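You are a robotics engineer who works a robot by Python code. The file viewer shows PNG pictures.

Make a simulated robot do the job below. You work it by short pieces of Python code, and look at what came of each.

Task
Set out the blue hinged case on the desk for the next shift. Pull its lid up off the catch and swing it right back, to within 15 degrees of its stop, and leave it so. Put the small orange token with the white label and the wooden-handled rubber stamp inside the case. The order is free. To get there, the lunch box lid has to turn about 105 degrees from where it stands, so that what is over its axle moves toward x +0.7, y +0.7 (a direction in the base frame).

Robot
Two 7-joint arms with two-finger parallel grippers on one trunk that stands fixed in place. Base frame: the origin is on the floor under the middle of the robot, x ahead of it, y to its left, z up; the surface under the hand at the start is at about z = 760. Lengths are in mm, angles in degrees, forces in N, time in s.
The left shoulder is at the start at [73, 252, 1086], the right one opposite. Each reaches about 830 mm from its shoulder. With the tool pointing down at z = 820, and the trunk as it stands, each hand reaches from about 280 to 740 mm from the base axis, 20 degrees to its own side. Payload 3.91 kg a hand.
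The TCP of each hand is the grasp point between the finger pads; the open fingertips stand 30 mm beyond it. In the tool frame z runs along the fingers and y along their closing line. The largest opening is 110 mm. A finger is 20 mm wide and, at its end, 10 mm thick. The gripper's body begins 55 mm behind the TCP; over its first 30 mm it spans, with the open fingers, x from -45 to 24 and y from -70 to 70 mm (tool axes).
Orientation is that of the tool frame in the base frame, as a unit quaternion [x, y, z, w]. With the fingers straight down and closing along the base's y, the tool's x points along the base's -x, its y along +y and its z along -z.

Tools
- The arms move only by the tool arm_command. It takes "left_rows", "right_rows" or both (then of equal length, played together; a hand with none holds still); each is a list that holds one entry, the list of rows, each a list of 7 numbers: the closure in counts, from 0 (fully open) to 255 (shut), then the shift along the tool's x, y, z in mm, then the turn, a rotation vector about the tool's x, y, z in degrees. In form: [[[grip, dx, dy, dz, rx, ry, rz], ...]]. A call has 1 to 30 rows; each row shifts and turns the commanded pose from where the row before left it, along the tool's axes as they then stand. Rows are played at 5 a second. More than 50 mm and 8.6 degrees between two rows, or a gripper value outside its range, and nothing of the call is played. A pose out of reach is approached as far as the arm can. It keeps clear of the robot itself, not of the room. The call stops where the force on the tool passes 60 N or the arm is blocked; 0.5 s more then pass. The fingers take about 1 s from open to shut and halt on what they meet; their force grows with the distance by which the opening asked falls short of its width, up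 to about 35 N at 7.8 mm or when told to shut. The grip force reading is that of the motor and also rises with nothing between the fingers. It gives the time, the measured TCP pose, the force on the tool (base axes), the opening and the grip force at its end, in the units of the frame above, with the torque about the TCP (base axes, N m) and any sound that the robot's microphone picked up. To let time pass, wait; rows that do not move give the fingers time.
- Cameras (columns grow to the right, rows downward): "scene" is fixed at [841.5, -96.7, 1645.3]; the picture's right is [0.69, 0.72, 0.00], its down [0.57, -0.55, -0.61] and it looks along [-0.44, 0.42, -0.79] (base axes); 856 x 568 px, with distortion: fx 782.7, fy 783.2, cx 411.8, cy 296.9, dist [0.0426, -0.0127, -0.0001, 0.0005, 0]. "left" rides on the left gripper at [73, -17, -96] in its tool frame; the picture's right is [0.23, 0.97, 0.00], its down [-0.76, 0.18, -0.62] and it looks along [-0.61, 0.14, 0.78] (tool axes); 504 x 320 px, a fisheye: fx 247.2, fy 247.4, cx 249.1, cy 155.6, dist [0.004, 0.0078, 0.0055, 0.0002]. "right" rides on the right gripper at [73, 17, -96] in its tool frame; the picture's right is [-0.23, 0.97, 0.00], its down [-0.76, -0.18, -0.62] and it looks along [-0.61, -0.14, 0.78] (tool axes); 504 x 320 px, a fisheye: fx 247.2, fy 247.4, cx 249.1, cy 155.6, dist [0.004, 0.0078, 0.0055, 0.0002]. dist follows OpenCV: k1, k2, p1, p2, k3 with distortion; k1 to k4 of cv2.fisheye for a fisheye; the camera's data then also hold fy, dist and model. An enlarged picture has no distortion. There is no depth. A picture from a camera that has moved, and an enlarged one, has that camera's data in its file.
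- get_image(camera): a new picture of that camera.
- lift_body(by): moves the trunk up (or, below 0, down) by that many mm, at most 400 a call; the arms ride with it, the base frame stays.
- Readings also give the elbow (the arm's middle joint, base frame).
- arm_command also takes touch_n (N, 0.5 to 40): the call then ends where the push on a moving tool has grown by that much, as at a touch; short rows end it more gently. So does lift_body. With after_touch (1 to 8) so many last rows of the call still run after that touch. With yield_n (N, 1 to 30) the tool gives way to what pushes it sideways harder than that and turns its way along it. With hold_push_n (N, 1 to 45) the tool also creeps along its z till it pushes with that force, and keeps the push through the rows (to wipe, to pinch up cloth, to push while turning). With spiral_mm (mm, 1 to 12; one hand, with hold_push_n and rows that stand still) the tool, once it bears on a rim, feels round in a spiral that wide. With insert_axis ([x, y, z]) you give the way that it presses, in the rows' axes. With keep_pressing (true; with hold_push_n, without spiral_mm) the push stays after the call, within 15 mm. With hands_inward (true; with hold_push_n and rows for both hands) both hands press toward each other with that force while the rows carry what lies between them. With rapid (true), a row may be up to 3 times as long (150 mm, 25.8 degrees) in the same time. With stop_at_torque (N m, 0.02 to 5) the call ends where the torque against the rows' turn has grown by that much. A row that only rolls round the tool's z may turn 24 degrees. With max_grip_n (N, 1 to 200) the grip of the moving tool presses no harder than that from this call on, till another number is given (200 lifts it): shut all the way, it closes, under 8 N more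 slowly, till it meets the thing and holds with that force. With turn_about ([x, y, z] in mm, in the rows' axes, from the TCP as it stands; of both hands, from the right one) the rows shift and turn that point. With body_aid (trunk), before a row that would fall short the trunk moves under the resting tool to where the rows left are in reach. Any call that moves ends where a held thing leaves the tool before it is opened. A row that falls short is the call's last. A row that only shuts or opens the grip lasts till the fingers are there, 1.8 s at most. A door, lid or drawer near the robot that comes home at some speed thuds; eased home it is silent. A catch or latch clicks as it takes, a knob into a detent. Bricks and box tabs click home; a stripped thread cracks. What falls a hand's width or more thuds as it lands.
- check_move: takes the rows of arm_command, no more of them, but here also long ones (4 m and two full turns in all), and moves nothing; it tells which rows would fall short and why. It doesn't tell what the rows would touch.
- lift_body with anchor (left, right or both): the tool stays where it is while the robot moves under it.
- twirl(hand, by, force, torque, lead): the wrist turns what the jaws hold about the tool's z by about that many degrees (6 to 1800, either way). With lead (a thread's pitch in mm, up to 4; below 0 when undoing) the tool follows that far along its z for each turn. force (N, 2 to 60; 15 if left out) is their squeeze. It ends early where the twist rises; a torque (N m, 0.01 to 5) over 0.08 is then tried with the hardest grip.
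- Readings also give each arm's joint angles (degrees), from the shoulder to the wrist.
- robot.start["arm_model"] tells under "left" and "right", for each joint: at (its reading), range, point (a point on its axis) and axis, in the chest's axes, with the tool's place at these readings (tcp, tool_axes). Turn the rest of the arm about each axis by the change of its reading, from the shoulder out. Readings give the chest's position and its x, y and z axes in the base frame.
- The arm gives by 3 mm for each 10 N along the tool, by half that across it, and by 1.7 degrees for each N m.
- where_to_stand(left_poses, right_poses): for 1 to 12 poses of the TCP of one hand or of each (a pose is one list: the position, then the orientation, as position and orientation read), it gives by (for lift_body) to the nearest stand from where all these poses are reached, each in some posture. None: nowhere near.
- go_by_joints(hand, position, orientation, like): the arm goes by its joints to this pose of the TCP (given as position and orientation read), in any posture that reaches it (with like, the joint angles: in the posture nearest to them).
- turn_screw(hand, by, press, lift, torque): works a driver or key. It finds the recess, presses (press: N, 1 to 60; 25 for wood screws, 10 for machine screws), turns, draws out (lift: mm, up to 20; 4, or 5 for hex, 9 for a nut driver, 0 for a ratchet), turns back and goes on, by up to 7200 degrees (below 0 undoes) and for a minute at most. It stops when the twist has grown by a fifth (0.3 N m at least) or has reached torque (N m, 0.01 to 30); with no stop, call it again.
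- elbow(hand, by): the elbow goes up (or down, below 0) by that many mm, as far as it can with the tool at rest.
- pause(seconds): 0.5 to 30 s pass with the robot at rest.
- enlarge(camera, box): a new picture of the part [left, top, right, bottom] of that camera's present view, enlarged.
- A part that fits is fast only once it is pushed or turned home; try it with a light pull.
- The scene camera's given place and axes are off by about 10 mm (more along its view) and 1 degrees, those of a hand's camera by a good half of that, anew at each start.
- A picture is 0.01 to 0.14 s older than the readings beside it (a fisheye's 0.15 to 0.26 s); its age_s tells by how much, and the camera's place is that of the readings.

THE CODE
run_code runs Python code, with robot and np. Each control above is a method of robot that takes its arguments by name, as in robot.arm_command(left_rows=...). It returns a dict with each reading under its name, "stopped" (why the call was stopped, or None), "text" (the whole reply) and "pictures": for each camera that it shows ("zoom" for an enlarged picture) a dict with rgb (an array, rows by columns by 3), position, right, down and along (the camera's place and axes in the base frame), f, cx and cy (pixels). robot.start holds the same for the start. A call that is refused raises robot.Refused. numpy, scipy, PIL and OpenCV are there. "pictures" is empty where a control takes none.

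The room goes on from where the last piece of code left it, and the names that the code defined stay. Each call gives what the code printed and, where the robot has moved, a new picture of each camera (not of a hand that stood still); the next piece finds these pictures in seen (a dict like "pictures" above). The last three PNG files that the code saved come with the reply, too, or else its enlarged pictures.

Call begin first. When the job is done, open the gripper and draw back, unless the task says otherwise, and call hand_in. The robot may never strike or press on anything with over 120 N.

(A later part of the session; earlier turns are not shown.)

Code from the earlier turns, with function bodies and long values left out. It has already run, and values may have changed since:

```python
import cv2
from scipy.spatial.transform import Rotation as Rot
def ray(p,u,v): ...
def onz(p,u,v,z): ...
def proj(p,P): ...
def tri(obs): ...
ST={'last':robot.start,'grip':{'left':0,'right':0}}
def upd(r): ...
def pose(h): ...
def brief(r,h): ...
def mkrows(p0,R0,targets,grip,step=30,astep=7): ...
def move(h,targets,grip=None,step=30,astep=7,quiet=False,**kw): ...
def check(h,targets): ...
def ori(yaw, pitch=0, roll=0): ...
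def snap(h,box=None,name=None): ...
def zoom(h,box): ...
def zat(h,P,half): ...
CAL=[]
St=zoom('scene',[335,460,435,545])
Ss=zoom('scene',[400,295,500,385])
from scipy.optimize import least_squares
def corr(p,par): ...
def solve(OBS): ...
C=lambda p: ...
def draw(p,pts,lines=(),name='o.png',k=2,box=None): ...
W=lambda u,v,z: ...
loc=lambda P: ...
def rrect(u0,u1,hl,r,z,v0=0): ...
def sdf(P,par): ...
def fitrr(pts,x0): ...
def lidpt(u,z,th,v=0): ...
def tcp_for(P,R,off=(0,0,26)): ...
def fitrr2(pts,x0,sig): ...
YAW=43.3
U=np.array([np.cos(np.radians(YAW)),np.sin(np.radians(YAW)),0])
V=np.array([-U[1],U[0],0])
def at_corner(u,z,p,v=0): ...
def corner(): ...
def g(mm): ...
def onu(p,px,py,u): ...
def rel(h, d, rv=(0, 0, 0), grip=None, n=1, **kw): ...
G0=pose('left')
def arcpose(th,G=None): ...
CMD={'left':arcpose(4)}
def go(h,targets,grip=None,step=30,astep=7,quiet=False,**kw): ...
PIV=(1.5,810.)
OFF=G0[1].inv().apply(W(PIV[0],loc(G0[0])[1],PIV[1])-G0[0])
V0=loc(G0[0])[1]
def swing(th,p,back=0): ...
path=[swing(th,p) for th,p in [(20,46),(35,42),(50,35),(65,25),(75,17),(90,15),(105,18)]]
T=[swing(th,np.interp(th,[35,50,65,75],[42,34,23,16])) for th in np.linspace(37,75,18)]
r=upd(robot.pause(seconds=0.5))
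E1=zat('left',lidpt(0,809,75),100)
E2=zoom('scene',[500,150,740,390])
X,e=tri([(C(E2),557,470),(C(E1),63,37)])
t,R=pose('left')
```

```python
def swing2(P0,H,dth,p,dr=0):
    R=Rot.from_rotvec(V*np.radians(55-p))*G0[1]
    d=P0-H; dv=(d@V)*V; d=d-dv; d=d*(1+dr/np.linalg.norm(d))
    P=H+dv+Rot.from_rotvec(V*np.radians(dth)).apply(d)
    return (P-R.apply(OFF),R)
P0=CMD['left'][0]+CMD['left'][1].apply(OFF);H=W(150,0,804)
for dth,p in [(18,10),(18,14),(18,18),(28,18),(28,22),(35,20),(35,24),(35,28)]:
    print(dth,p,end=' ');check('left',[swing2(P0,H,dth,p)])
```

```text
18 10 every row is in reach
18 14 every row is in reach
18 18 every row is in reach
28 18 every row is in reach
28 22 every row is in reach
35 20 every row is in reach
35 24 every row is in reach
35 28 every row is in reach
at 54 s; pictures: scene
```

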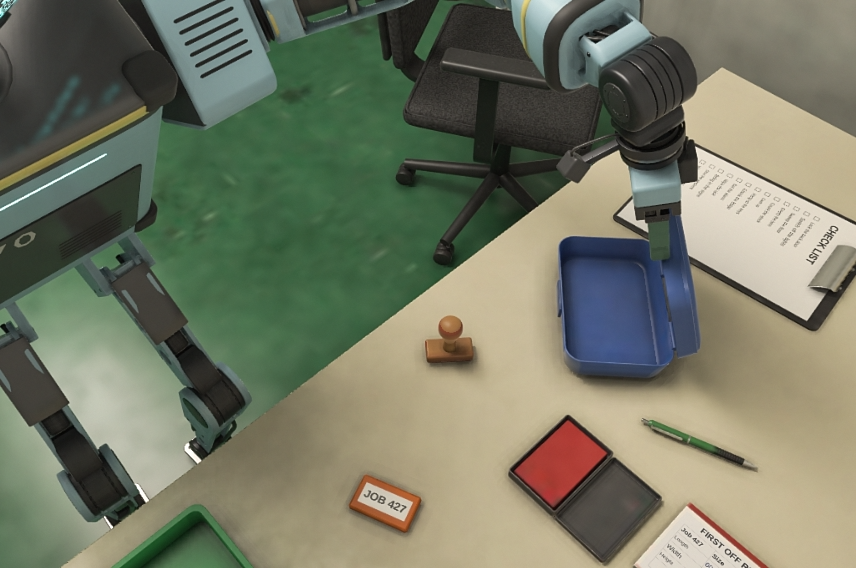

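```python
T=[swing2(P0,H,d,np.interp(d,[0,12,18],[16,11,12]),dr=d/18*0.7) for d in np.linspace(1.5,18,12)]
go('left',T,touch_n=8,max_grip_n=6)
r=upd(robot.pause(seconds=0.5));brief(r,'left')
print(r['left_joint angles'])
E1=zat('left',W(130,0,860),100)
E2=zoom('scene',[500,150,740,390])
t,R=pose('left');print(loc(t+R.apply(OFF)))
```

```text
left t 56.6 p [608.5 566.6 974.3] x [-0.72, -0.663, -0.205] z [0.147, 0.143, -0.979] F [-1.5, 0.2, 3.9] T [-0.22, -0.13, -0.01] open 69.8 gf 6.5 stop None
  >> ["left joints allow a turn about the tool's z of: [210.0, -130.0]"]
left t 57.2 p [608.6 566.7 974.3] x [-0.721, -0.661, -0.207] z [0.149, 0.143, -0.978] F [-1.3, 0.0, 3.2] T [-0.24, -0.13, -0.04] open 69.8 gf 6.2 stop None
[-36.9, 124.6, 62.7, 58.5, 96.8, -80.9, 43.5]
[156.7  -1.4 948.1]
at 57 s; pictures: scene, left, 140_zoom.png, 141_zoom.png
```

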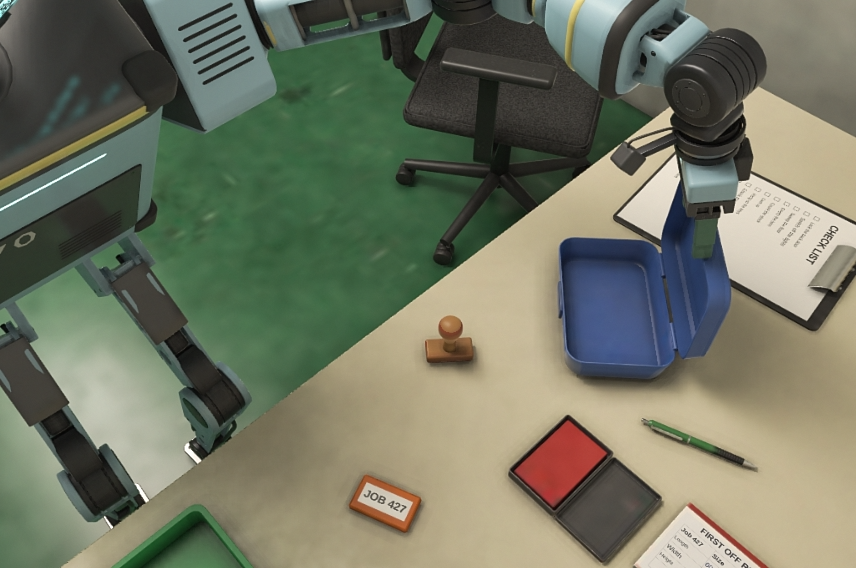

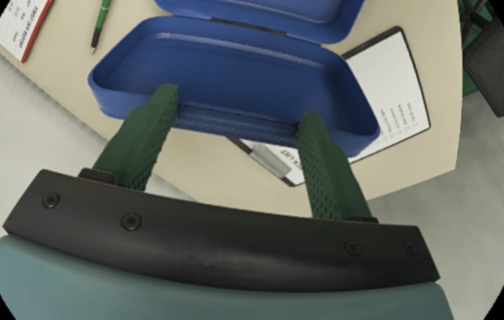

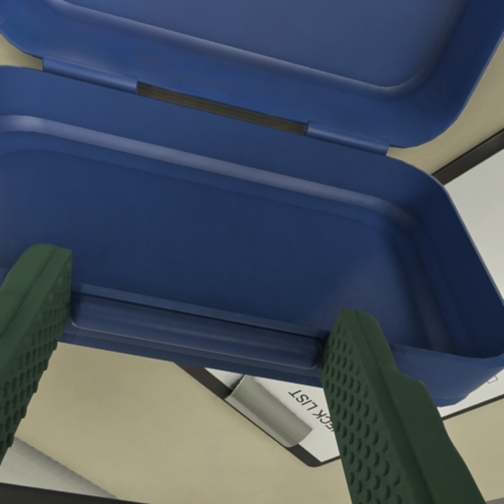

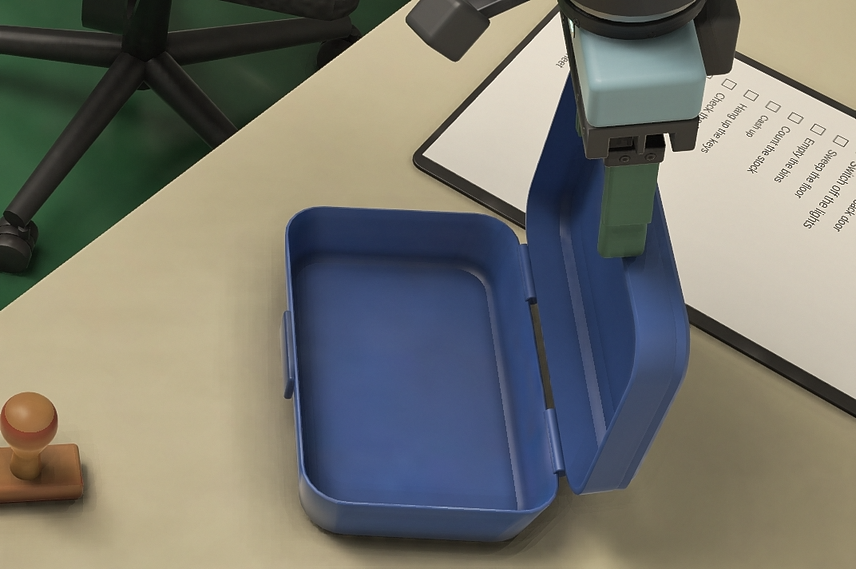

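```python
P0=CMD['left'][0]+CMD['left'][1].apply(OFF);H=W(151,0,804)
T=[swing2(P0,H,d,np.interp(d,[0,13],[12,16]),dr=d/13*1.5) for d in np.linspace(1,13,13)]
check('left',T[-1:])
go('left',T,touch_n=6)
r=upd(robot.pause(seconds=0.5));brief(r,'left')
print(r['left_joint angles'])
E1=zat('left',W(150,0,860),100)
E2=zoom('scene',[520,150,760,390])
t,R=pose('left');print(loc(t+R.apply(OFF)))
```

```text
every row is in reach
left t 60.2 p [629.5 587.8 970.1] x [-0.705, -0.653, -0.276] z [0.199, 0.191, -0.961] F [0.0, 1.2, 3.3] T [-0.09, -0.16, 0.03] open 69.8 gf 6.6 stop None
  >> ["left joints allow a turn about the tool's z of: [210.0, -130.0]"]
left t 60.7 p [629.6 587.7 969.9] x [-0.705, -0.653, -0.277] z [0.198, 0.195, -0.961] F [-0.1, 1.2, 2.5] T [-0.03, -0.12, 0.02] open 69.7 gf 6.8 stop None
[-39.5, 127.8, 62.5, 50.9, 96.1, -76.5, 39.8]
[188.2  -0.4 944.6]
at 61 s; pictures: scene, left, 147_zoom.png, 148_zoom.png
```

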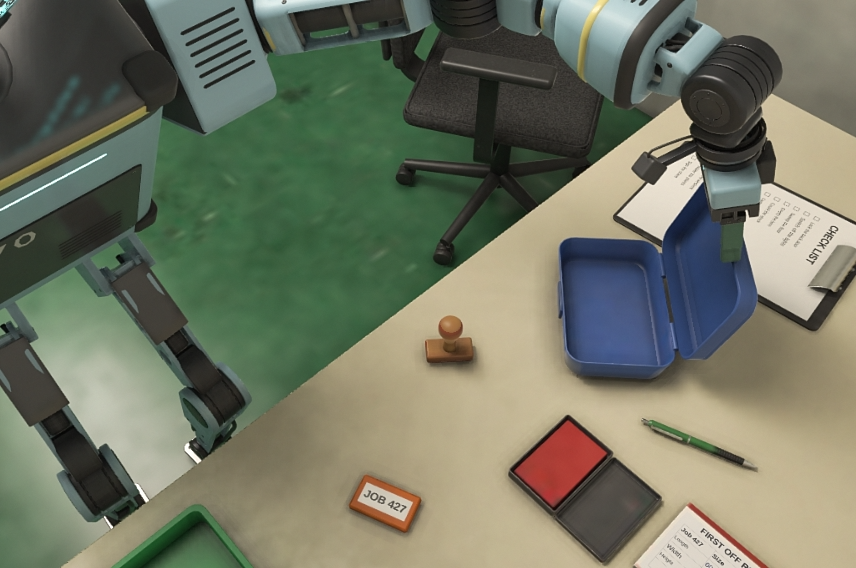

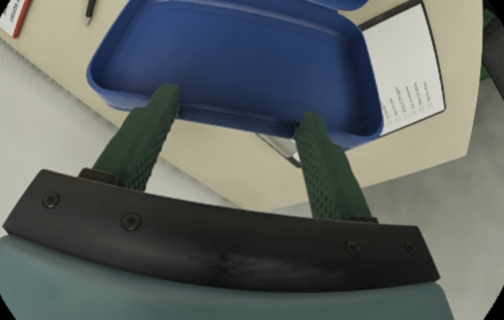

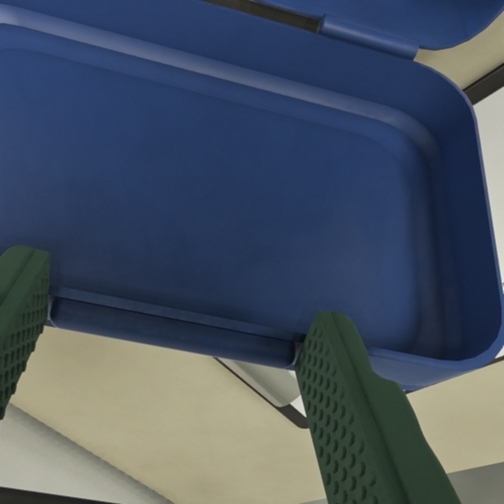

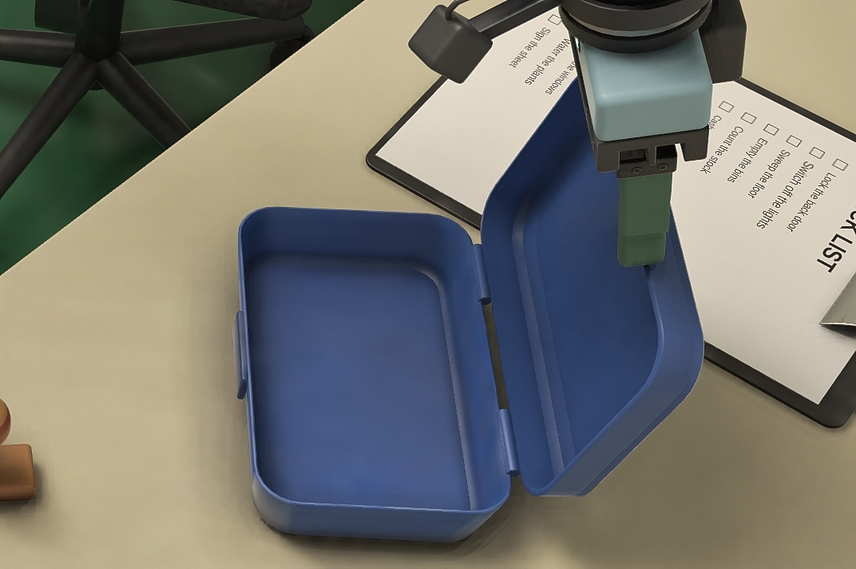

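```python
def rimpos():
    # image shift of the base's front part against the reference picture
    z=zoom('scene',[540,225,680,390]);a=cv2.cvtColor(z['rgb'],cv2.COLOR_RGB2GRAY).astype(np.float32);return z,a
def shift(a,b,box):
    l,t,r,bt=box;m=25
    res=cv2.matchTemplate(b[t-m:bt+m,l-m:r+m],a[t:bt,l:r],cv2.TM_CCOEFF_NORMED);_,mx,_,lc=cv2.minMaxLoc(res);return lc[0]-m,lc[1]-m,round(mx,3)
zr,ref=rimpos()
P0=CMD['left'][0]+CMD['left'][1].apply(OFF);H=W(151,0,804)
for dd in (3,6):
    T=[swing2(P0,H,d,16+d*0.2,dr=d/6*0.7) for d in np.linspace(dd-2.25,dd,4)]
    check('left',T[-1:])
    go('left',T,touch_n=6)
    r=upd(robot.pause(seconds=0.5));brief(r,'left')
    z,a=rimpos();s=shift(ref,a,(200,380,380,535));print('base shift px',s)
    if abs(s[0])+abs(s[1])>3: break
E2=zoom('scene',[520,150,780,390])
t,R=pose('left');print(loc(t+R.apply(OFF)))
```

```text
every row is in reach
left t 61.9 p [635.6 592.9 967.6] x [-0.704, -0.651, -0.284] z [0.206, 0.196, -0.959] F [-0.1, 1.0, 3.6] T [-0.05, -0.1, 0.01] open 69.8 gf 6.7 stop None
  >> ["left joints allow a turn about the tool's z of: [210.0, -130.0]"]
left t 62.4 p [635.5 592.9 967.6] x [-0.704, -0.651, -0.285] z [0.205, 0.197, -0.959] F [-1.0, 0.9, 3.2] T [-0.08, -0.1, -0.01] open 69.5 gf 7.2 stop None
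base shift px (2, -1, 0.995)
every row is in reach
left t 63.4 p [642.  595.9 964.4] x [-0.701, -0.649, -0.294] z [0.211, 0.204, -0.956] F [0.0, 0.8, 3.0] T [-0.06, -0.12, 0.05] open 69.7 gf 6.1 stop None
  >> ["left joints allow a turn about the tool's z of: [200.0, -130.0]"]
left t 63.9 p [642.  595.8 964.2] x [-0.702, -0.649, -0.294] z [0.21, 0.206, -0.956] F [-0.2, 0.2, 1.9] T [-0.06, -0.12, -0.02] open 69.7 gf 5.9 stop None
base shift px (10, -7, 0.958)
[203.3  -3.  939.2]
at 64 s; pictures: scene, left, 154_zoom.png, 158_zoom.png, 159_zoom.png
```

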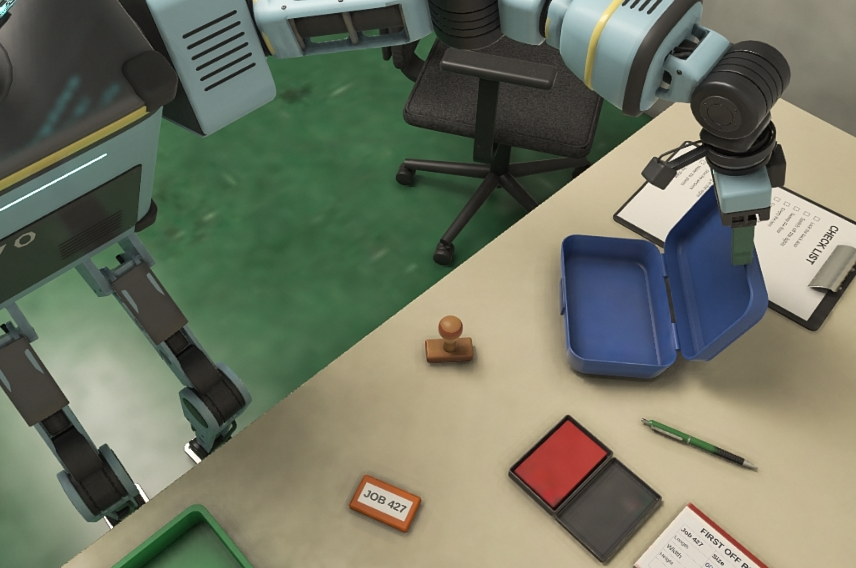

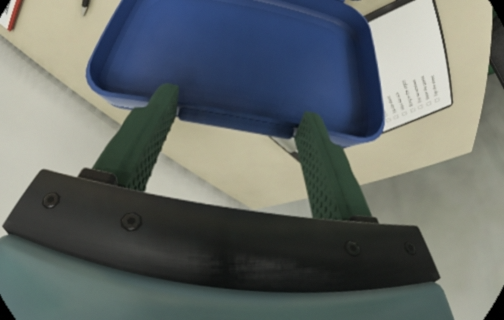

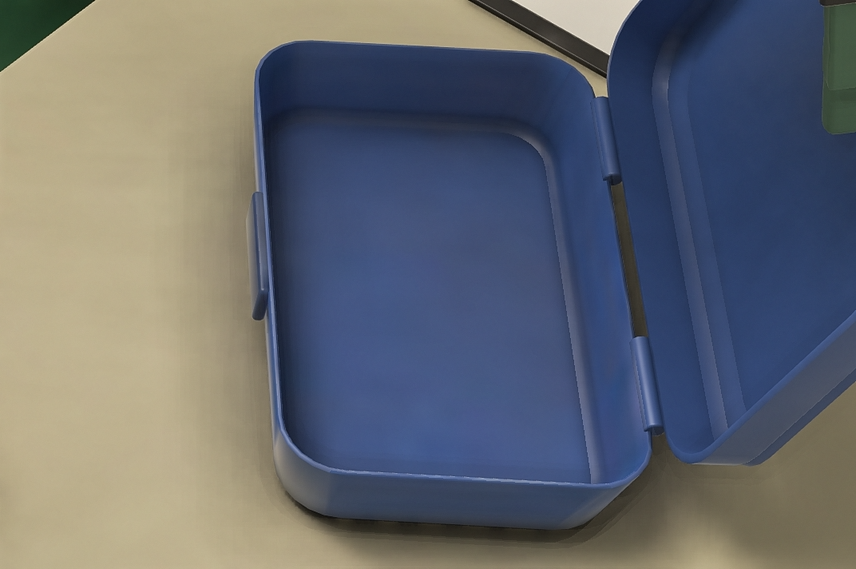

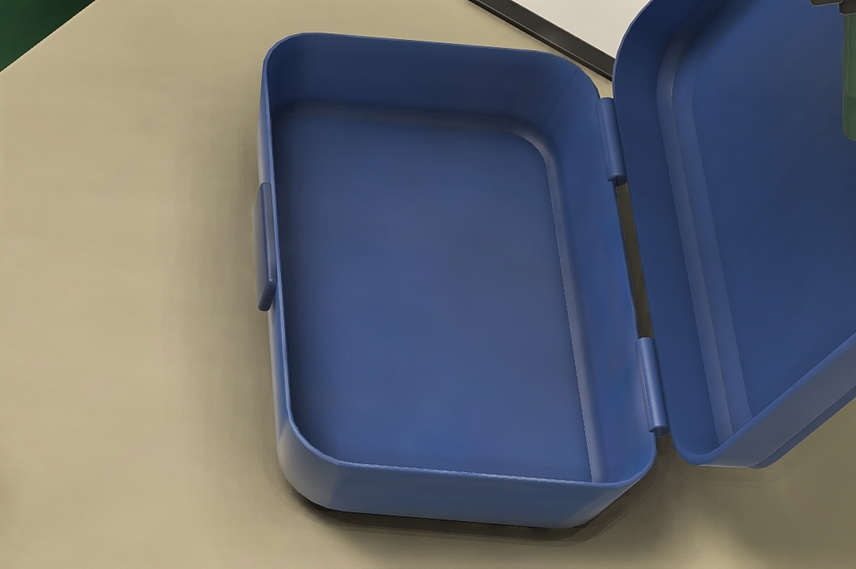

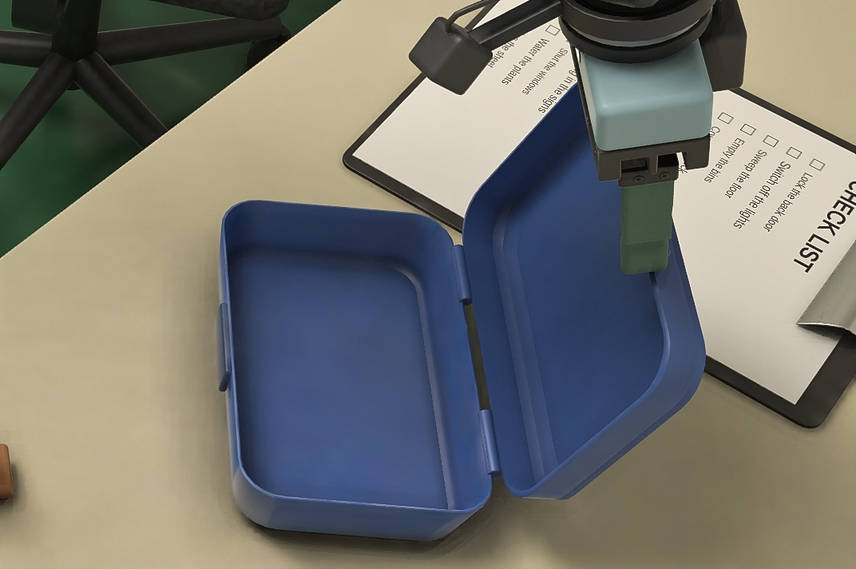

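```python
T=[swing2(P0,H,d,16+d*0.2,dr=d/6*0.7) for d in np.linspace(5.3,2.5,5)]
go('left',T,touch_n=8)
r=upd(robot.pause(seconds=0.5))
z,a=rimpos();print('base shift px',shift(ref,a,(200,380,380,535)))
r=upd(robot.arm_command(left_rows=[[[g(90),0,0,0,0,0,0]]*3]));ST['grip']['left']=g(90);brief(r,'left')
t,R=CMD['left']
go('left',[(t-R.apply([0,0,10])+[0,0,3],R),(t-R.apply([0,0,30])-U*30+[0,0,10],R)],step=10)
r=upd(robot.pause(seconds=1.0))
z,a=rimpos();print('base shift px',shift(ref,a,(200,380,380,535)))
E2=zoom('scene',[520,150,780,390])
```

```text
left t 65.3 p [634.7 591.6 967.5] x [-0.702, -0.651, -0.289] z [0.205, 0.204, -0.957] F [0.3, 0.0, 0.8] T [0.02, -0.06, 0.04] open 69.7 gf 6.3 stop None
  >> ["left joints allow a turn about the tool's z of: [210.0, -130.0]"]
base shift px (1, -2, 0.996)
left t 66.8 p [634.8 591.8 967.3] x [-0.703, -0.655, -0.279] z [0.2, 0.194, -0.96] F [0.1, 0.1, 2.3] T [-0.03, -0.1, 0.04] open 90.3 gf 0.0 stop None
left t 68.5 p [ 606.2  565.4 1005.3] x [-0.703, -0.652, -0.282] z [0.201, 0.198, -0.959] F [0.4, 0.6, 0.1] T [0.03, 0.01, -0.01] open 90.4 gf 0.1 stop None
  >> ["left joints allow a turn about the tool's z of: [210.0, -120.0]"]
base shift px (-6, -11, 0.986)
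at 70 s; pictures: scene, left, 163_zoom.png, 167_zoom.png, 168_zoom.png
```

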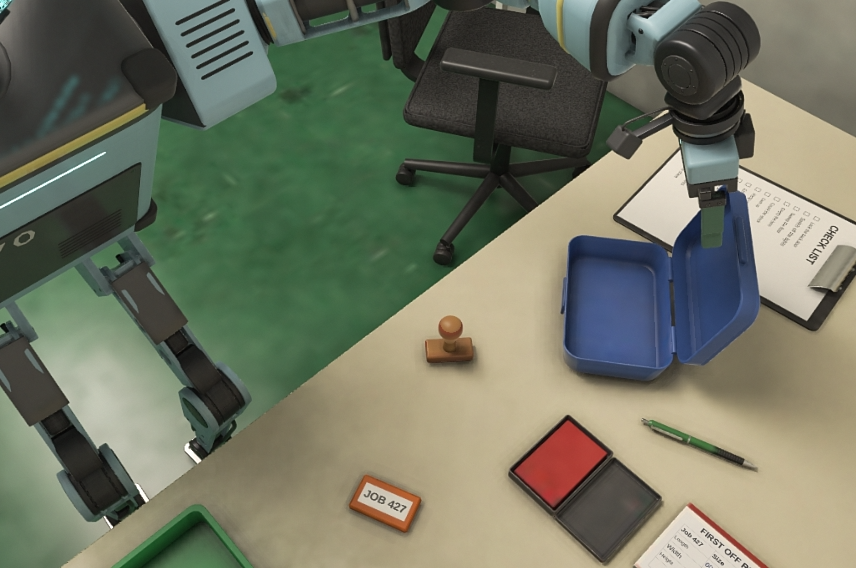

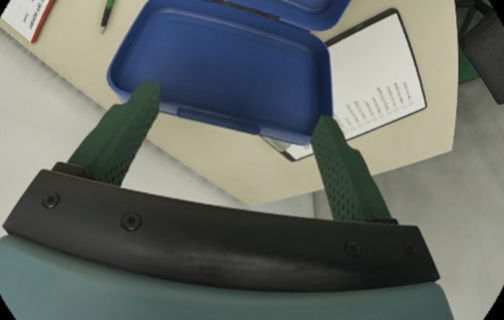

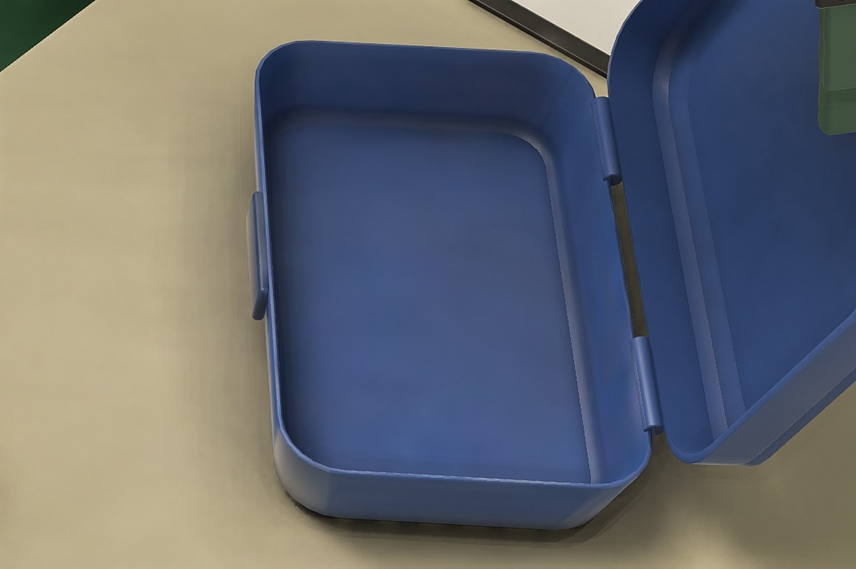

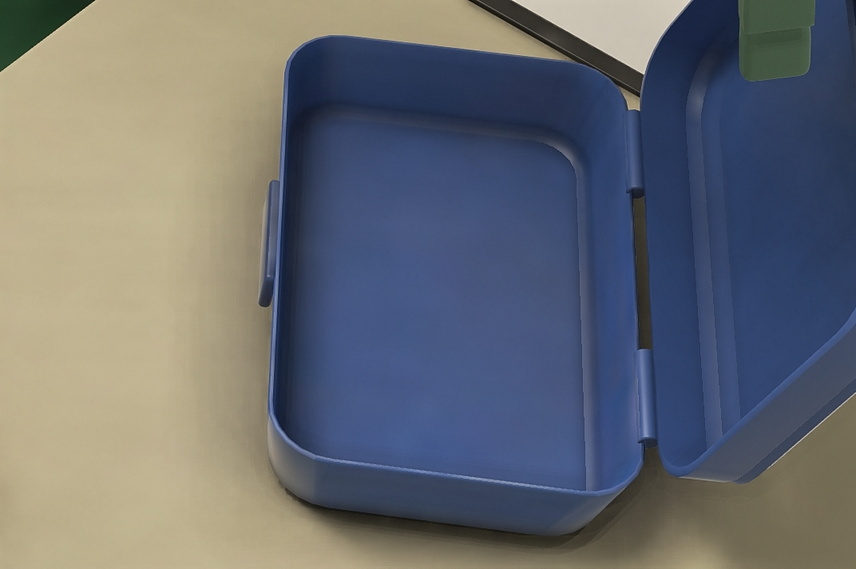

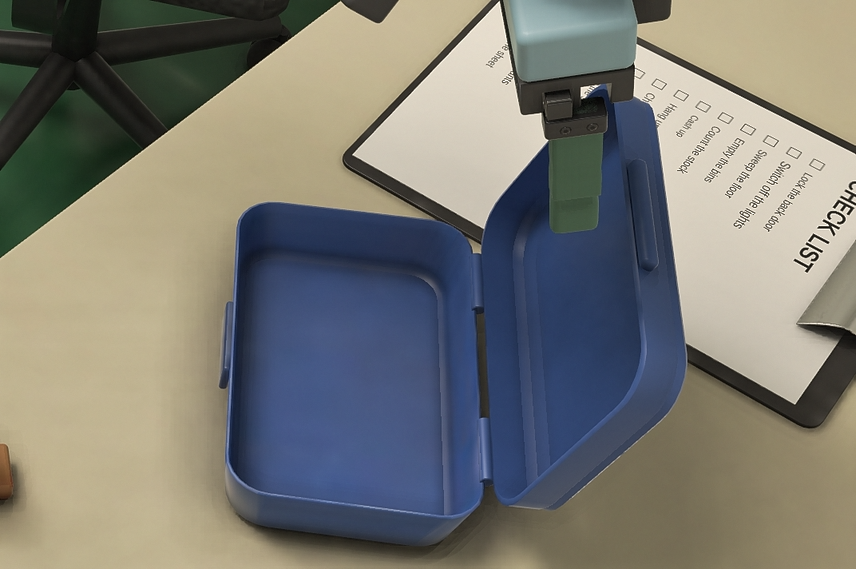

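```python
go('left',[(W(90,0,1020),ori(YAW,10))])
upd(robot.pause(seconds=0.5))
F1=zat('left',W(130,0,850),130)
F2=zoom('scene',[540,170,790,390])
ha=onz(C(E2),487,482,804);hb=onz(C(E2),478,254,804);print(loc(ha),loc(hb))
```

```text
left t 70.4 p [ 569.7  526.6 1020.1] x [-0.721, -0.669, -0.182] z [0.133, 0.125, -0.983] F [0.4, -0.5, -0.7] T [0.03, -0.02, -0.03] open 90.4 gf 0.1 stop None
  >> ["left joints allow a turn about the tool's z of: [220.0, -120.0]"]
[148.3 -87.6 804. ] [164.1  71.2 804. ]
at 71 s; pictures: scene, left, 173_zoom.png, 174_zoom.png
```

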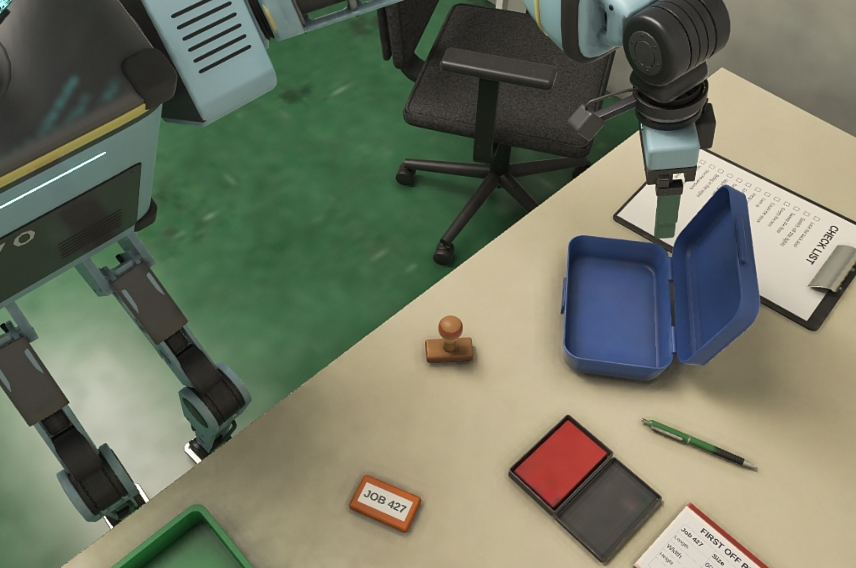

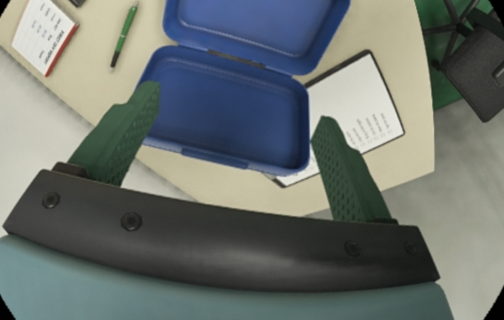

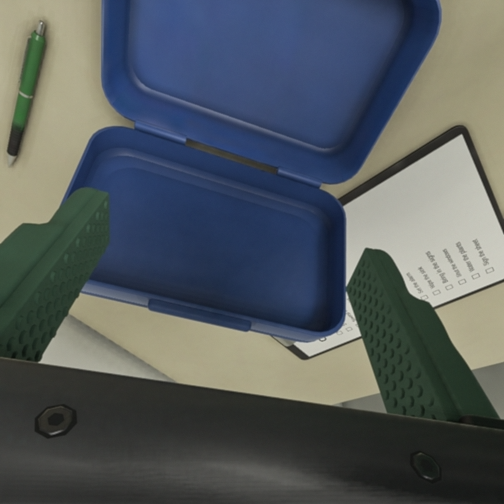

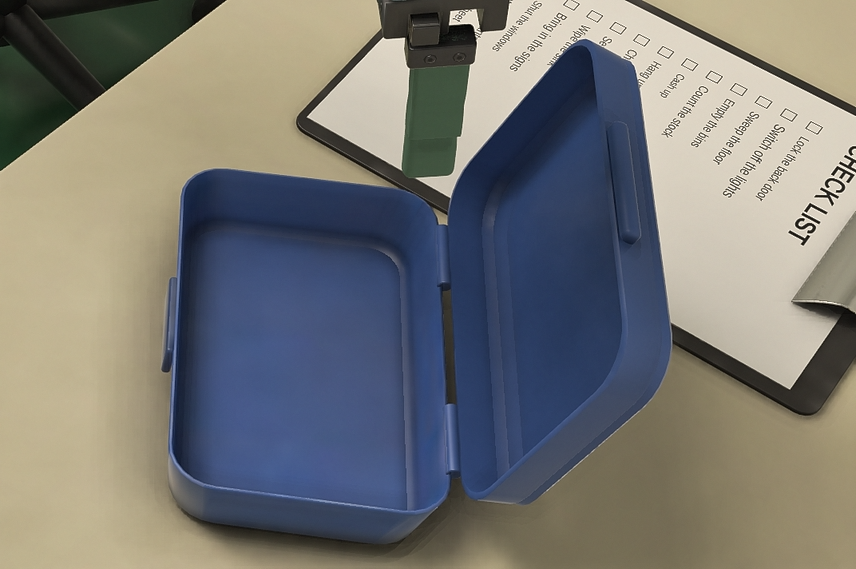

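```python
ha,e1=tri([(C(F1),135,125),(C(F2),454,473)]);hb,e2=tri([(C(F1),321,184),(C(F2),443,226)])
ta,e3=tri([(C(F1),149,303),(C(F2),631,240)]);tb,e4=tri([(C(F1),251,324),(C(F2),617,122)])
print(loc(ha),loc(hb),loc(ta),loc(tb),e1,e2,e3,e4)
V2=(hb-ha);V2[2]=0;V2/=np.linalg.norm(V2);U2=np.array([V2[1],-V2[0],0]);YAW2=np.degrees(np.arctan2(U2[1],U2[0]))
HM=(ha+hb)/2;d=(ta+tb)/2-HM
print('yaw',YAW2,'radius',np.hypot(d@U2,d[2]),'lid angle',np.degrees(np.arctan2(d[2],-d@U2))-np.degrees(np.arctan2(6,142)))
CC=HM-U2*70.5;CC[2]=760;print('centre',CC,'moved',np.linalg.norm((CC-W(71.5,0,760))[:2]))
# stamp base top corners
for a,b in [((276,286),(412,79)),((560,269),(346,137)),((574,385),(365,160)),((284,398),(433,105))]:
    print(a,[tri([(C(Ss),*a),(C(CAL[2]),*bb)]) for bb in [(412,79),(346,137),(365,160),(433,105)]])
# token outline
print([onz(C(St),u,v,765) for u,v in [(298,95),(672,255),(572,480),(186,305)]])
```

```text
[149.2 -85.9 802.7] [163.   70.8 803.5] [197.5 -45.5 936.7] [202.9  24.4 937. ] [0.3, 0.3] [0.6, 0.6] [0.1, 0.1] [1.5, 1.5]
yaw 38.26931814497094 radius 140.90185427829982 lid angle 105.85847937179052
centre [565.7 526.3 760. ] moved 14.457411888763755
(276, 286) [(array([453.2, 290.1, 797.9]), [12.6, 12.6]), (array([431.9, 342.6, 709.9]), [33.1, 33.1]), (array([243. , 499.7, 347.4]), [15.9, 15.9]), (array([427. , 307.2, 770.4]), [0.6, 0.6])]
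(560, 269) [(array([531.3, 275.5, 920.6]), [2.1, 2.1]), (array([508.4, 314.7, 845.4]), [10.8, 10.8]), (array([465.1, 354.3, 769.5]), [1.1, 1.1]), (array([523.7, 281.2, 916.3]), [3.6, 3.6])]
(574, 385) [(array([532.2, 274.2, 902.4]), [7.7, 7.7]), (array([489.1, 334.5, 772.6]), [1.5, 1.5]), (array([464.8, 356.4, 743.4]), [11.1, 11.1]), (array([531. , 276. , 911.1]), [13.8, 13.8])]
(284, 398) [(array([447.1, 291.4, 764.5]), [1.9, 1.9]), (array([376.9, 388.6, 554.5]), [25.0, 25.0]), (array([185. , 548.4, 189.7]), [1.2, 1.2]), (array([431.7, 302.8, 758.3]), [11.1, 11.1])]
[array([513.4, 125.8, 765. ]), array([580.2, 153.8, 765. ]), array([597.7, 114.1, 765. ]), array([529.5,  86.3, 765. ])]
at 71 s; pictures: none, as the robot has not moved
```

```python
TK=np.array([555.2,120.0,0]);TY=22.5
T=[(np.array([530,430,1000.]),ori(35,0)),(TK+[0,0,930],ori(TY,0)),(TK+[0,0,840],ori(TY,0))]
check('left',T+[(TK+[0,0,790],ori(TY,0))])
CMD['left']=pose('left')
go('left',T,grip=g(66),max_grip_n=200)
upd(robot.pause(seconds=0.5))
K1=zat('left',TK+[0,0,765],80)
K2=zoom('scene',[320,420,470,560])
```

```text
left hand would fall short: row 2, 3, 4 (row 2: joint 2 at its end (1 is at the shoulder); short by 44.0 mm and 2.0 degrees; another posture of the arm reaches the last pose; with body_aid the robot looks for a place from which the rows are in reach)
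left t 74.2 p [553.3 162.2 938.7] x [-0.909, -0.416, 0.005] z [-0.003, -0.005, -1.0] F [-0.5, 0.4, -1.1] T [0.03, -0.01, 0.0] open 65.3 gf 0.0 stop None
  >> ['left hand out of reach, approached as far as the arm can: row 14 (row 14: joint 2 at its end (1 is at the shoulder); short by 16.0 mm and 1.0 degrees)', "left joints allow a turn about the tool's z of: [250.0, -90.0]"]
at 75 s; pictures: scene, left, 180_zoom.png, 181_zoom.png
```

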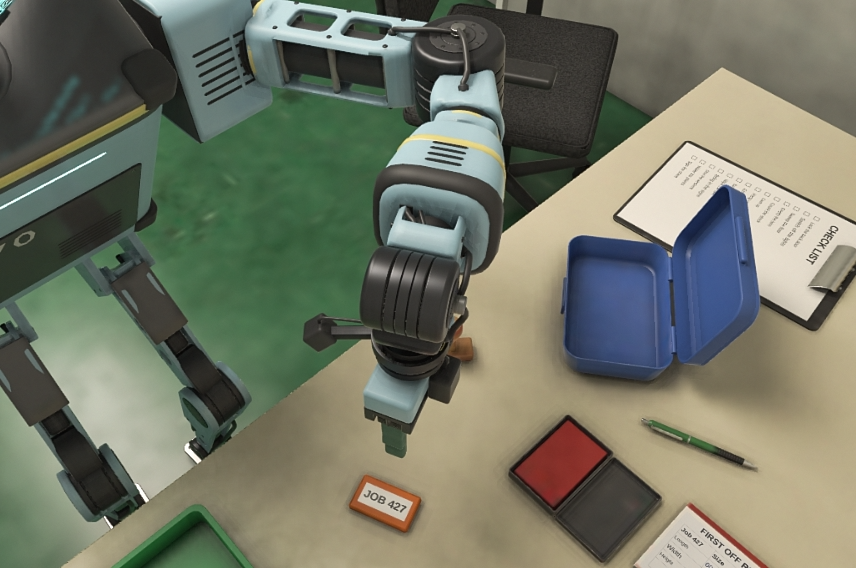

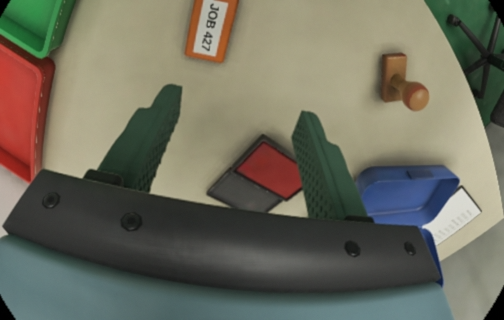

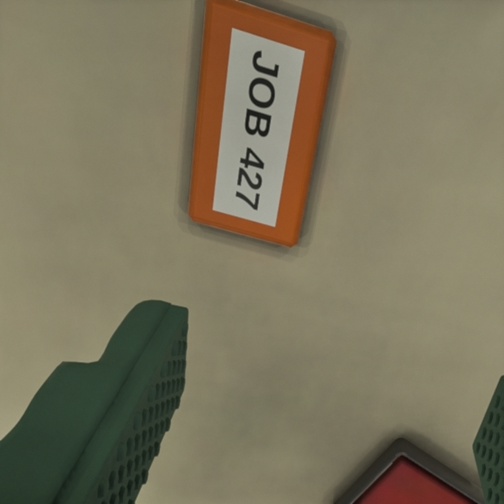

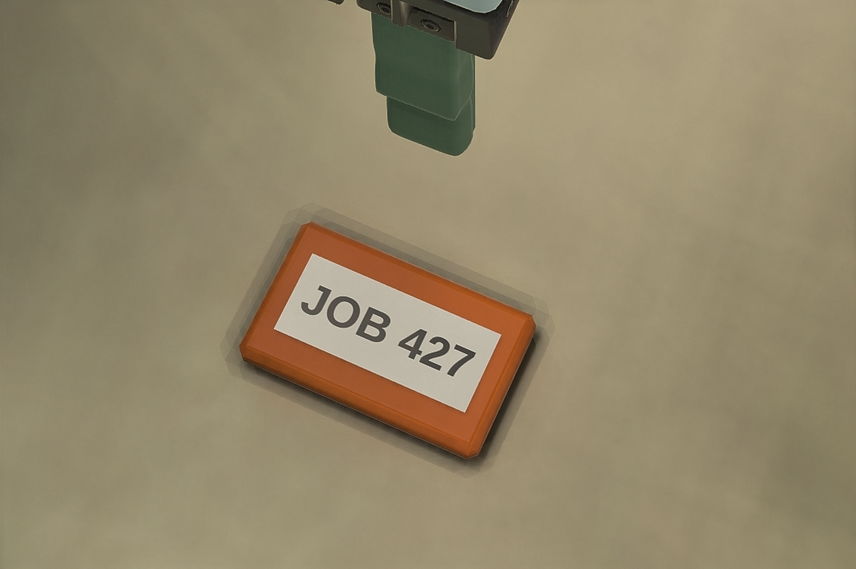

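```python
print(ST['last']['left_joint angles'],ST['last']['left_elbow'])
print([onz(C(K1),u,v,766.6) for u,v in [(232,28),(305,51),(276,227),(212,210)]])
CMD['left']=pose('left')
AM=robot.start['arm_model']['left']
def chest():
    r=ST['last'];return np.array(r['chest position']),np.array(r['chest axes']).T
def fk(q):
    Rm=np.eye(3);tv=np.zeros(3);pts=[]
    for i in range(7):
        p=np.array(AM['point'][i]);a=np.array(AM['axis'][i]);a=a/np.linalg.norm(a)
        pts.append(Rm@p+tv)
        Q=Rot.from_rotvec(a*np.radians(q[i]-AM['at'][i])).as_matrix()
        tv=Rm@(p-Q@p)+tv;Rm=Rm@Q
    c,Rc=chest()
    return c+Rc@(Rm@np.array(AM['tcp'])+tv),Rc@Rm@np.array(AM['tool_axes']).T,[c+Rc@p for p in pts]
t,Rm,pts=fk(ST['last']['left_joint angles']);print(t,pose('left')[0],pts[3])
def iks(P,R,n=40):
    lo,hi=np.array(AM['range']).T;out=[];rng=np.random.default_rng(0)
    for k in range(n):
        def res(q):
            t,Rm,_=fk(q);return np.r_[t-P,300*Rot.from_matrix(Rm@R.as_matrix().T).as_rotvec()]
        s=least_squares(res,rng.uniform(lo,hi),bounds=(lo,hi),max_nfev=60)
        if s.cost<1: out.append((s.x,fk(s.x)[2][3]))
    return out
for q,e in sorted(iks(TK+[0,0,790],ori(TY,0),30),key=lambda a:a[0][0]): print(q,e)
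```

```text
[-54.8, 146.6, 90.3, 91.4, 94.2, -92.6, 82.8] [365.2, 411.7, 1115.2]
[array([532. ,  97.4, 766.6]), array([522.1, 120.5, 766.6]), array([577.3, 144. , 766.6]), array([587.5, 120.4, 766.6])]
[553.5 164.2 939.9] [553.2 162.6 938.7] [ 366.5  409.7 1113. ]
[  78.    13.2  -42.6   85.4   41.6 -112.5   66.3] [330.2 307.8 883.1]
[  80.2   15.3  -46.6   85.4   45.7 -110.3   68.7] [335.3 318.4 892.9]
[  85.3   19.3  -55.4   85.4 -126.1  105.1 -106.7] [346.  338.  916.6]
[  87.5   20.6  -59.1   85.4   57.  -102.9   74.9] [350.2 344.6 927. ]
[  89.8   21.8  -62.8   85.4   60.  -100.6   76.3] [354.3 350.5 937.9]
[  93.6   23.4  -68.7   85.4 -115.5   97.  -101.8] [360.2 358.1 955.2]
[  94.6   23.7  -70.2   85.4 -114.4   96.  -101.3] [361.7 359.7 959.7]
[ 106.4   25.8  -87.9   85.4 -102.4   84.9  -97.6] [ 376.5  369.4 1013.4]
[110.8  25.7 -94.5  85.4 -98.2  80.7 -96.9] [ 381.   369.1 1033.7]
[111.1  25.8 -94.9  85.5  82.  -80.4  83.3] [ 381.1  369.6 1035.2]
[ 128.5   20.4 -121.6   85.4  100.9  -62.2   82.7] [ 393.   343.7 1118. ]
at 75 s; pictures: none, as the robot has not moved
```

```python
T=[(np.array([520,250,1030.]),ori(15,0)),(np.array([390,440,1050.]),ori(10,0))]
check('left',T)
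go('left',T)
q0=np.array(ST['last']['left_joint angles']);print(q0,ST['last']['left_elbow'])
P1=np.array([420,380,1050.]);R1=ori(15,0)
sol=sorted(iks(P1,R1,40),key=lambda a:a[0][0])
for q,e in sol:
    tr=np.array([fk(q0+(q-q0)*s)[0] for s in np.linspace(0,1,11)])
    print(q,e,'min',tr.min(0),'max',tr.max(0))
```

```text
every row is in reach
left t 77.8 p [ 388.   442.4 1051. ] x [-0.985, -0.175, -0.005] z [0.003, 0.006, -1.0] F [0.1, 0.6, -0.6] T [0.0, 0.01, -0.01] open 65.3 gf 0.1 stop None
  >> ["left joints allow a turn about the tool's z of: [210.0, -120.0]"]
[ -30.5   97.6   87.1  114.3  104.3 -111.6   44.5] [139.0, 576.5, 1123.3]
[ -50.5  108.2  108.   113.6  -76.1  112.8 -119.9] [ 201.6  558.2 1114.4] min [ 388.6  213.3 1049.5] max [ 586.9  443.2 1312.8]
[ -15.6  108.7   66.8  113.7  109.7 -101.5   56.6] [ 177.7  557.4 1168.6] min [ 388.6  380.  1049.1] max [ 420.   441.2 1050. ]
[ -6.5 110.4  55.7 113.7 111.6 -98.1  55.3] [ 171.1  554.4 1185.9] min [ 388.6  380.  1048.3] max [ 420.   441.2 1050. ]
[   5.3  114.3   40.3  113.8  -65.    92.1 -127.2] [ 160.4  546.3 1215.4] min [ 388.6  217.2 1049.5] max [ 595.7  444.  1276.2]
[ 10.2 117.1  33.4 113.8 117.2 -88.8  51.1] [ 155.   539.9 1232.1] min [ 388.6  377.2 1045.8] max [ 419.5  441.2 1049.8]
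[  10.7  117.7   32.5  113.7  -62.4   88.2 -129.2] [ 155.   538.2 1235.3] min [ 388.6  214.9 1049.5] max [ 600.   442.7 1267.9]
[ 22.4 137.3   7.7 113.7 133.3 -70.   37.7] [ 138.7  473.7 1325.7] min [ 388.6  338.6 1032.6] max [ 421.8  441.2 1050. ]
[ 22.4 137.6   7.4 113.7 133.6 -69.7  37.4] [ 138.6  472.5 1326.9] min [ 388.6  337.9 1032.3] max [ 421.8  441.2 1050. ]
[  23.2  145.1    1.4  113.7  -39.3   64.3 -148.9] [ 139.1  441.  1352.3] min [ 388.6  202.4 1049.5] max [ 619.9  441.2 1188.8]
[ 23.2 145.5   1.1 113.7 141.1 -64.   30.6] [ 139.2  439.  1353.7] min [ 388.6  321.4 1024.1] max [ 420.4  441.2 1050. ]
[ 123.    71.1  -64.3  113.8  102.7 -114.8   60.7] [ 206.   557.2 1103.5] min [ 362.8  380.  1015.9] max [ 420.   477.3 1050.4]
[ 123.    71.1  -64.3  113.8  102.7 -114.9   60.7] [ 206.2  557.1 1103.6] min [ 362.7  380.1 1016. ] max [ 420.   477.4 1050.4]
[ 123.2   71.1  -64.6  113.8  -77.2  114.8 -119.3] [ 206.1  557.1 1104. ] min [ 388.6  268.5 1049.5] max [ 549.6  508.2 1295.1]
[ 123.6   71.   -64.9  113.7  102.9 -114.9   60.7] [ 206.3  557.  1104.7] min [ 362.7  380.  1016. ] max [ 420.   477.3 1050.4]
[ 133.4   72.1  -76.6  113.7  104.5 -111.5   59.8] [ 198.5  558.9 1120.6] min [ 364.9  380.  1014.9] max [ 420.   474.2 1050. ]
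[ 134.9   72.2  -78.4  113.7  104.8 -111.    59.6] [ 197.5  559.  1122.8] min [ 365.2  380.  1014.7] max [ 420.   473.8 1050. ]
[ 152.4   72.4  -99.   113.7  107.6 -105.5   58. ] [ 185.7  559.2 1149.1] min [ 368.   379.4 1010.9] max [ 420.  469. 1050.]
at 78 s; pictures: scene, left
```

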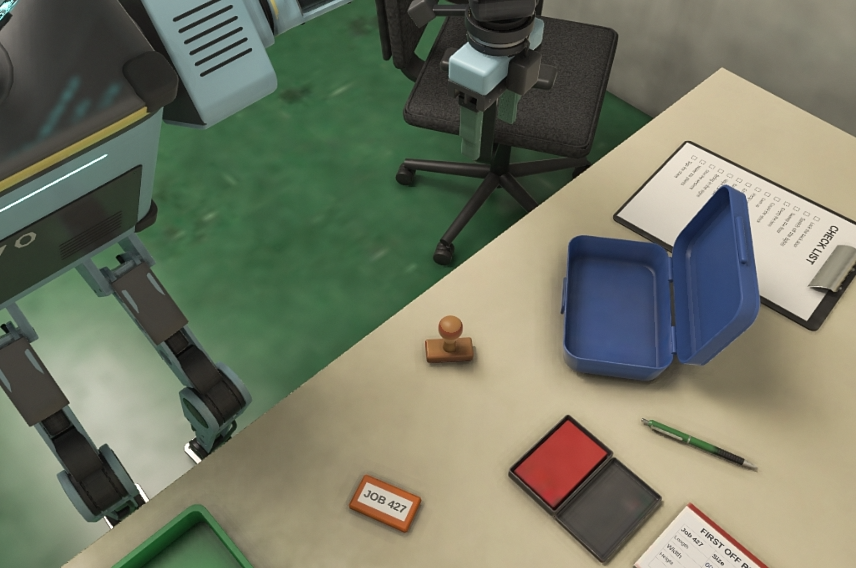

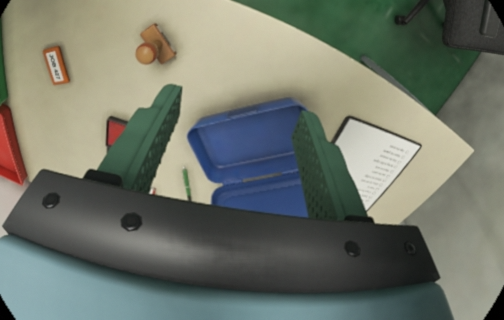

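```python
r=upd(robot.go_by_joints(hand='left',position=P1.tolist(),orientation=R1.as_quat().tolist(),like=[140,72,-84,113.7,105,-109,59]));brief(r,'left');print(r['left_joint angles'])
CMD['left']=pose('left')
TK=np.array([554.9,120.4,0]);TY=22.7
T=[(TK+[0,0,930],ori(TY,0)),(TK+[0,0,830],ori(TY,0))]
c=check('left',T+[(TK+[0,0,788],ori(TY,0))])
if 'every row' in c['text']:
    go('left',T)
    upd(robot.pause(seconds=0.5))
    K1=zat('left',TK+[0,0,765],90)
    K2=zoom('scene',[320,420,470,560])
```

```text
left t 84.9 p [ 421.4  380.6 1050.4] x [-0.965, -0.264, 0.004] z [-0.004, -0.003, -1.0] F [-1.0, 0.3, -0.6] T [0.0, -0.02, -0.01] open 65.3 gf 0.2 stop None
[-46.4, 107.6, 101.6, 113.9, 104.4, -110.1, 59.7]
left hand would fall short: row 1, 2, 3 (row 1: joint 2 at its end (1 is at the shoulder); short by 40.0 mm and 1.0 degrees; another posture of the arm reaches the last pose; with body_aid the robot looks for a place from which the rows are in reach)
at 85 s; pictures: scene, left
```

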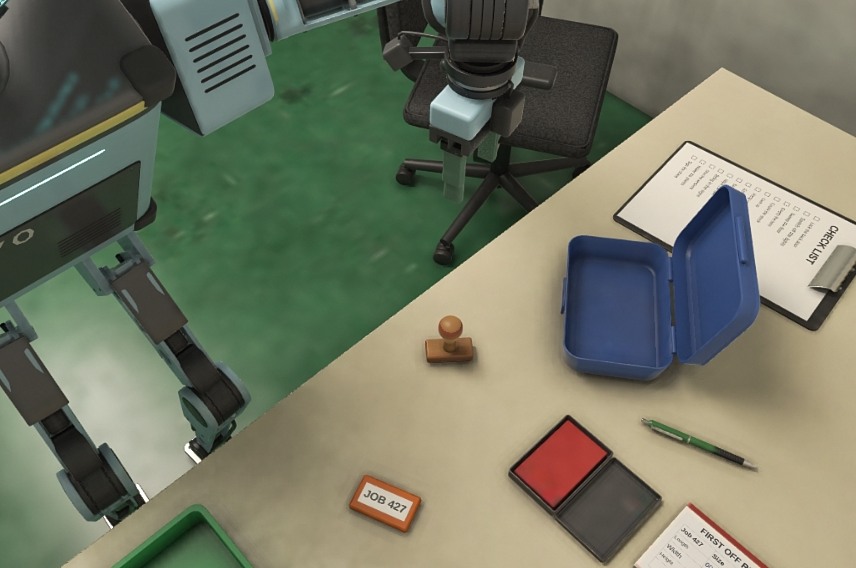

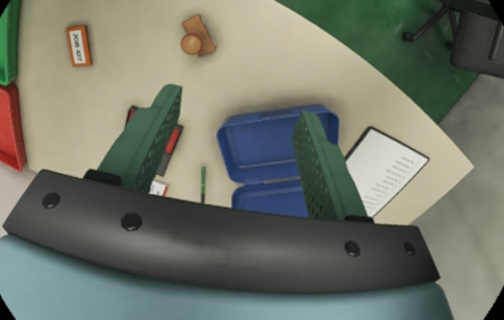

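```python
print(r['text'][-400:])
q0=np.array(ST['last']['left_joint angles'])
P1=np.array([520,130,980.]);R1=ori(TY,0)
sol=sorted(iks(P1,R1,40),key=lambda a:a[0][0])
for q,e in sol:
    tr=np.array([fk(q0+(q-q0)*s)[0] for s in np.linspace(0,1,11)])
    print(q,e,'min',tr.min(0),'max',tr.max(0))
```

```text
[0.0, 1.0, 0.0, 0.001]
right_ft_force: [-0.4, 0.8, 0.0]
right_torque: [0.0, 0.02, -0.03]
right_opening: 109.9
right_finger_force: 0.1
right_joint angles: [147.0, 53.4, -80.0, 114.1, -61.2, 110.9, -112.5]
right_elbow: [266.9, -504.6, 1195.3]
trunk travel left (down, up): [-353.0, 161.0]
chest position: [55.7, -0.4, 1102.1]
chest axes: [[0.8629, 0.0, -0.5053], [0.0, 1.0, 0.0], [0.5053, 0.0, 0.8629]]
[ 109.3   26.4  -61.4   96.9   82.2 -114.4   89. ] [ 379.8  375.9 1046.7] min [361.8 130.  890.7] max [ 520.   523.3 1052.5]
[109.4  26.4 -61.6  96.9 -97.7 114.2 -90.9] [ 379.8  376.1 1047.3] min [420.9 110.3 980. ] max [ 562.4  594.7 1183.5]
[ 109.6   26.5  -61.8   96.9   82.5 -114.1   89.1] [ 379.8  376.5 1048.1] min [362.3 130.  891.2] max [ 520.   522.9 1052.5]
[ 110.    26.7  -62.3   96.9   82.9 -113.7   89.1] [ 379.7  377.4 1050. ] min [362.7 130.  892. ] max [ 520.   522.3 1052.4]
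[110.3  26.8 -62.8  96.8 -96.8 113.3 -90.9] [ 379.7  377.9 1051.6] min [420.9 108.8 980. ] max [ 564.4  594.3 1182. ]
[110.6  27.  -63.3  96.9 -96.5 113.  -90.8] [ 379.5  378.7 1053. ] min [420.9 108.4 980. ] max [ 564.7  593.8 1181.7]
[112.3  27.7 -65.6  96.9 -95.  111.2 -90.6] [ 379.   382.1 1061. ] min [420.9 105.5 980. ] max [ 568.1  592.5 1179. ]
[ 112.4   27.7  -65.8   96.9   85.1 -111.1   89.4] [ 379.   382.4 1061.9] min [365.4 130.  895.8] max [ 520.   518.6 1052.2]
[114.6  28.5 -68.8  96.9 -93.1 108.9 -90.4] [ 378.2  386.1 1071.9] min [420.9 101.6 980. ] max [ 572.6  591.  1175.2]
[ 114.8   28.6  -69.1   96.9   87.1 -108.7   89.6] [ 378.1  386.4 1072.9] min [367.6 130.  898.6] max [ 520.   515.2 1052. ]
[ 117.4   29.4  -72.7   96.9   89.3 -106.    89.7] [ 377.   390.2 1085.4] min [370.  130.  901.6] max [ 520.   511.6 1051.7]
[123.9  30.7 -81.6  96.9 -85.7  99.8 -90.5] [ 373.4  396.1 1115.2] min [420.9  84.7 980. ] max [ 590.3  586.9 1161.8]
[126.7  31.  -85.2  96.9  96.4 -97.3  89.2] [ 371.6  397.3 1127.7] min [376.9 130.  910.3] max [ 520.   500.2 1050.8]
[128.9  31.1 -88.2  96.9 -82.   95.3 -91. ] [ 370.   397.8 1137.5] min [420.9  75.1 980. ] max [ 599.3  585.7 1153.9]
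[131.1  31.1 -91.2  96.9  99.7 -93.2  88.7] [ 368.2  397.9 1147.5] min [379.6 130.  913.9] max [ 520.   495.1 1050.7]
[132.9  31.  -93.6  96.9 101.  -91.6  88.4] [ 366.7  397.6 1155.7] min [380.7 130.  915.3] max [ 520.   493.  1050.7]
[ 160.4   20.3 -132.3   97.   127.8  -65.1   76.3] [ 330.6  346.5 1282.4] min [388.9  71.1 932.6] max [ 519.9  460.3 1050.7]
at 85 s; pictures: none, as the robot has not moved
```

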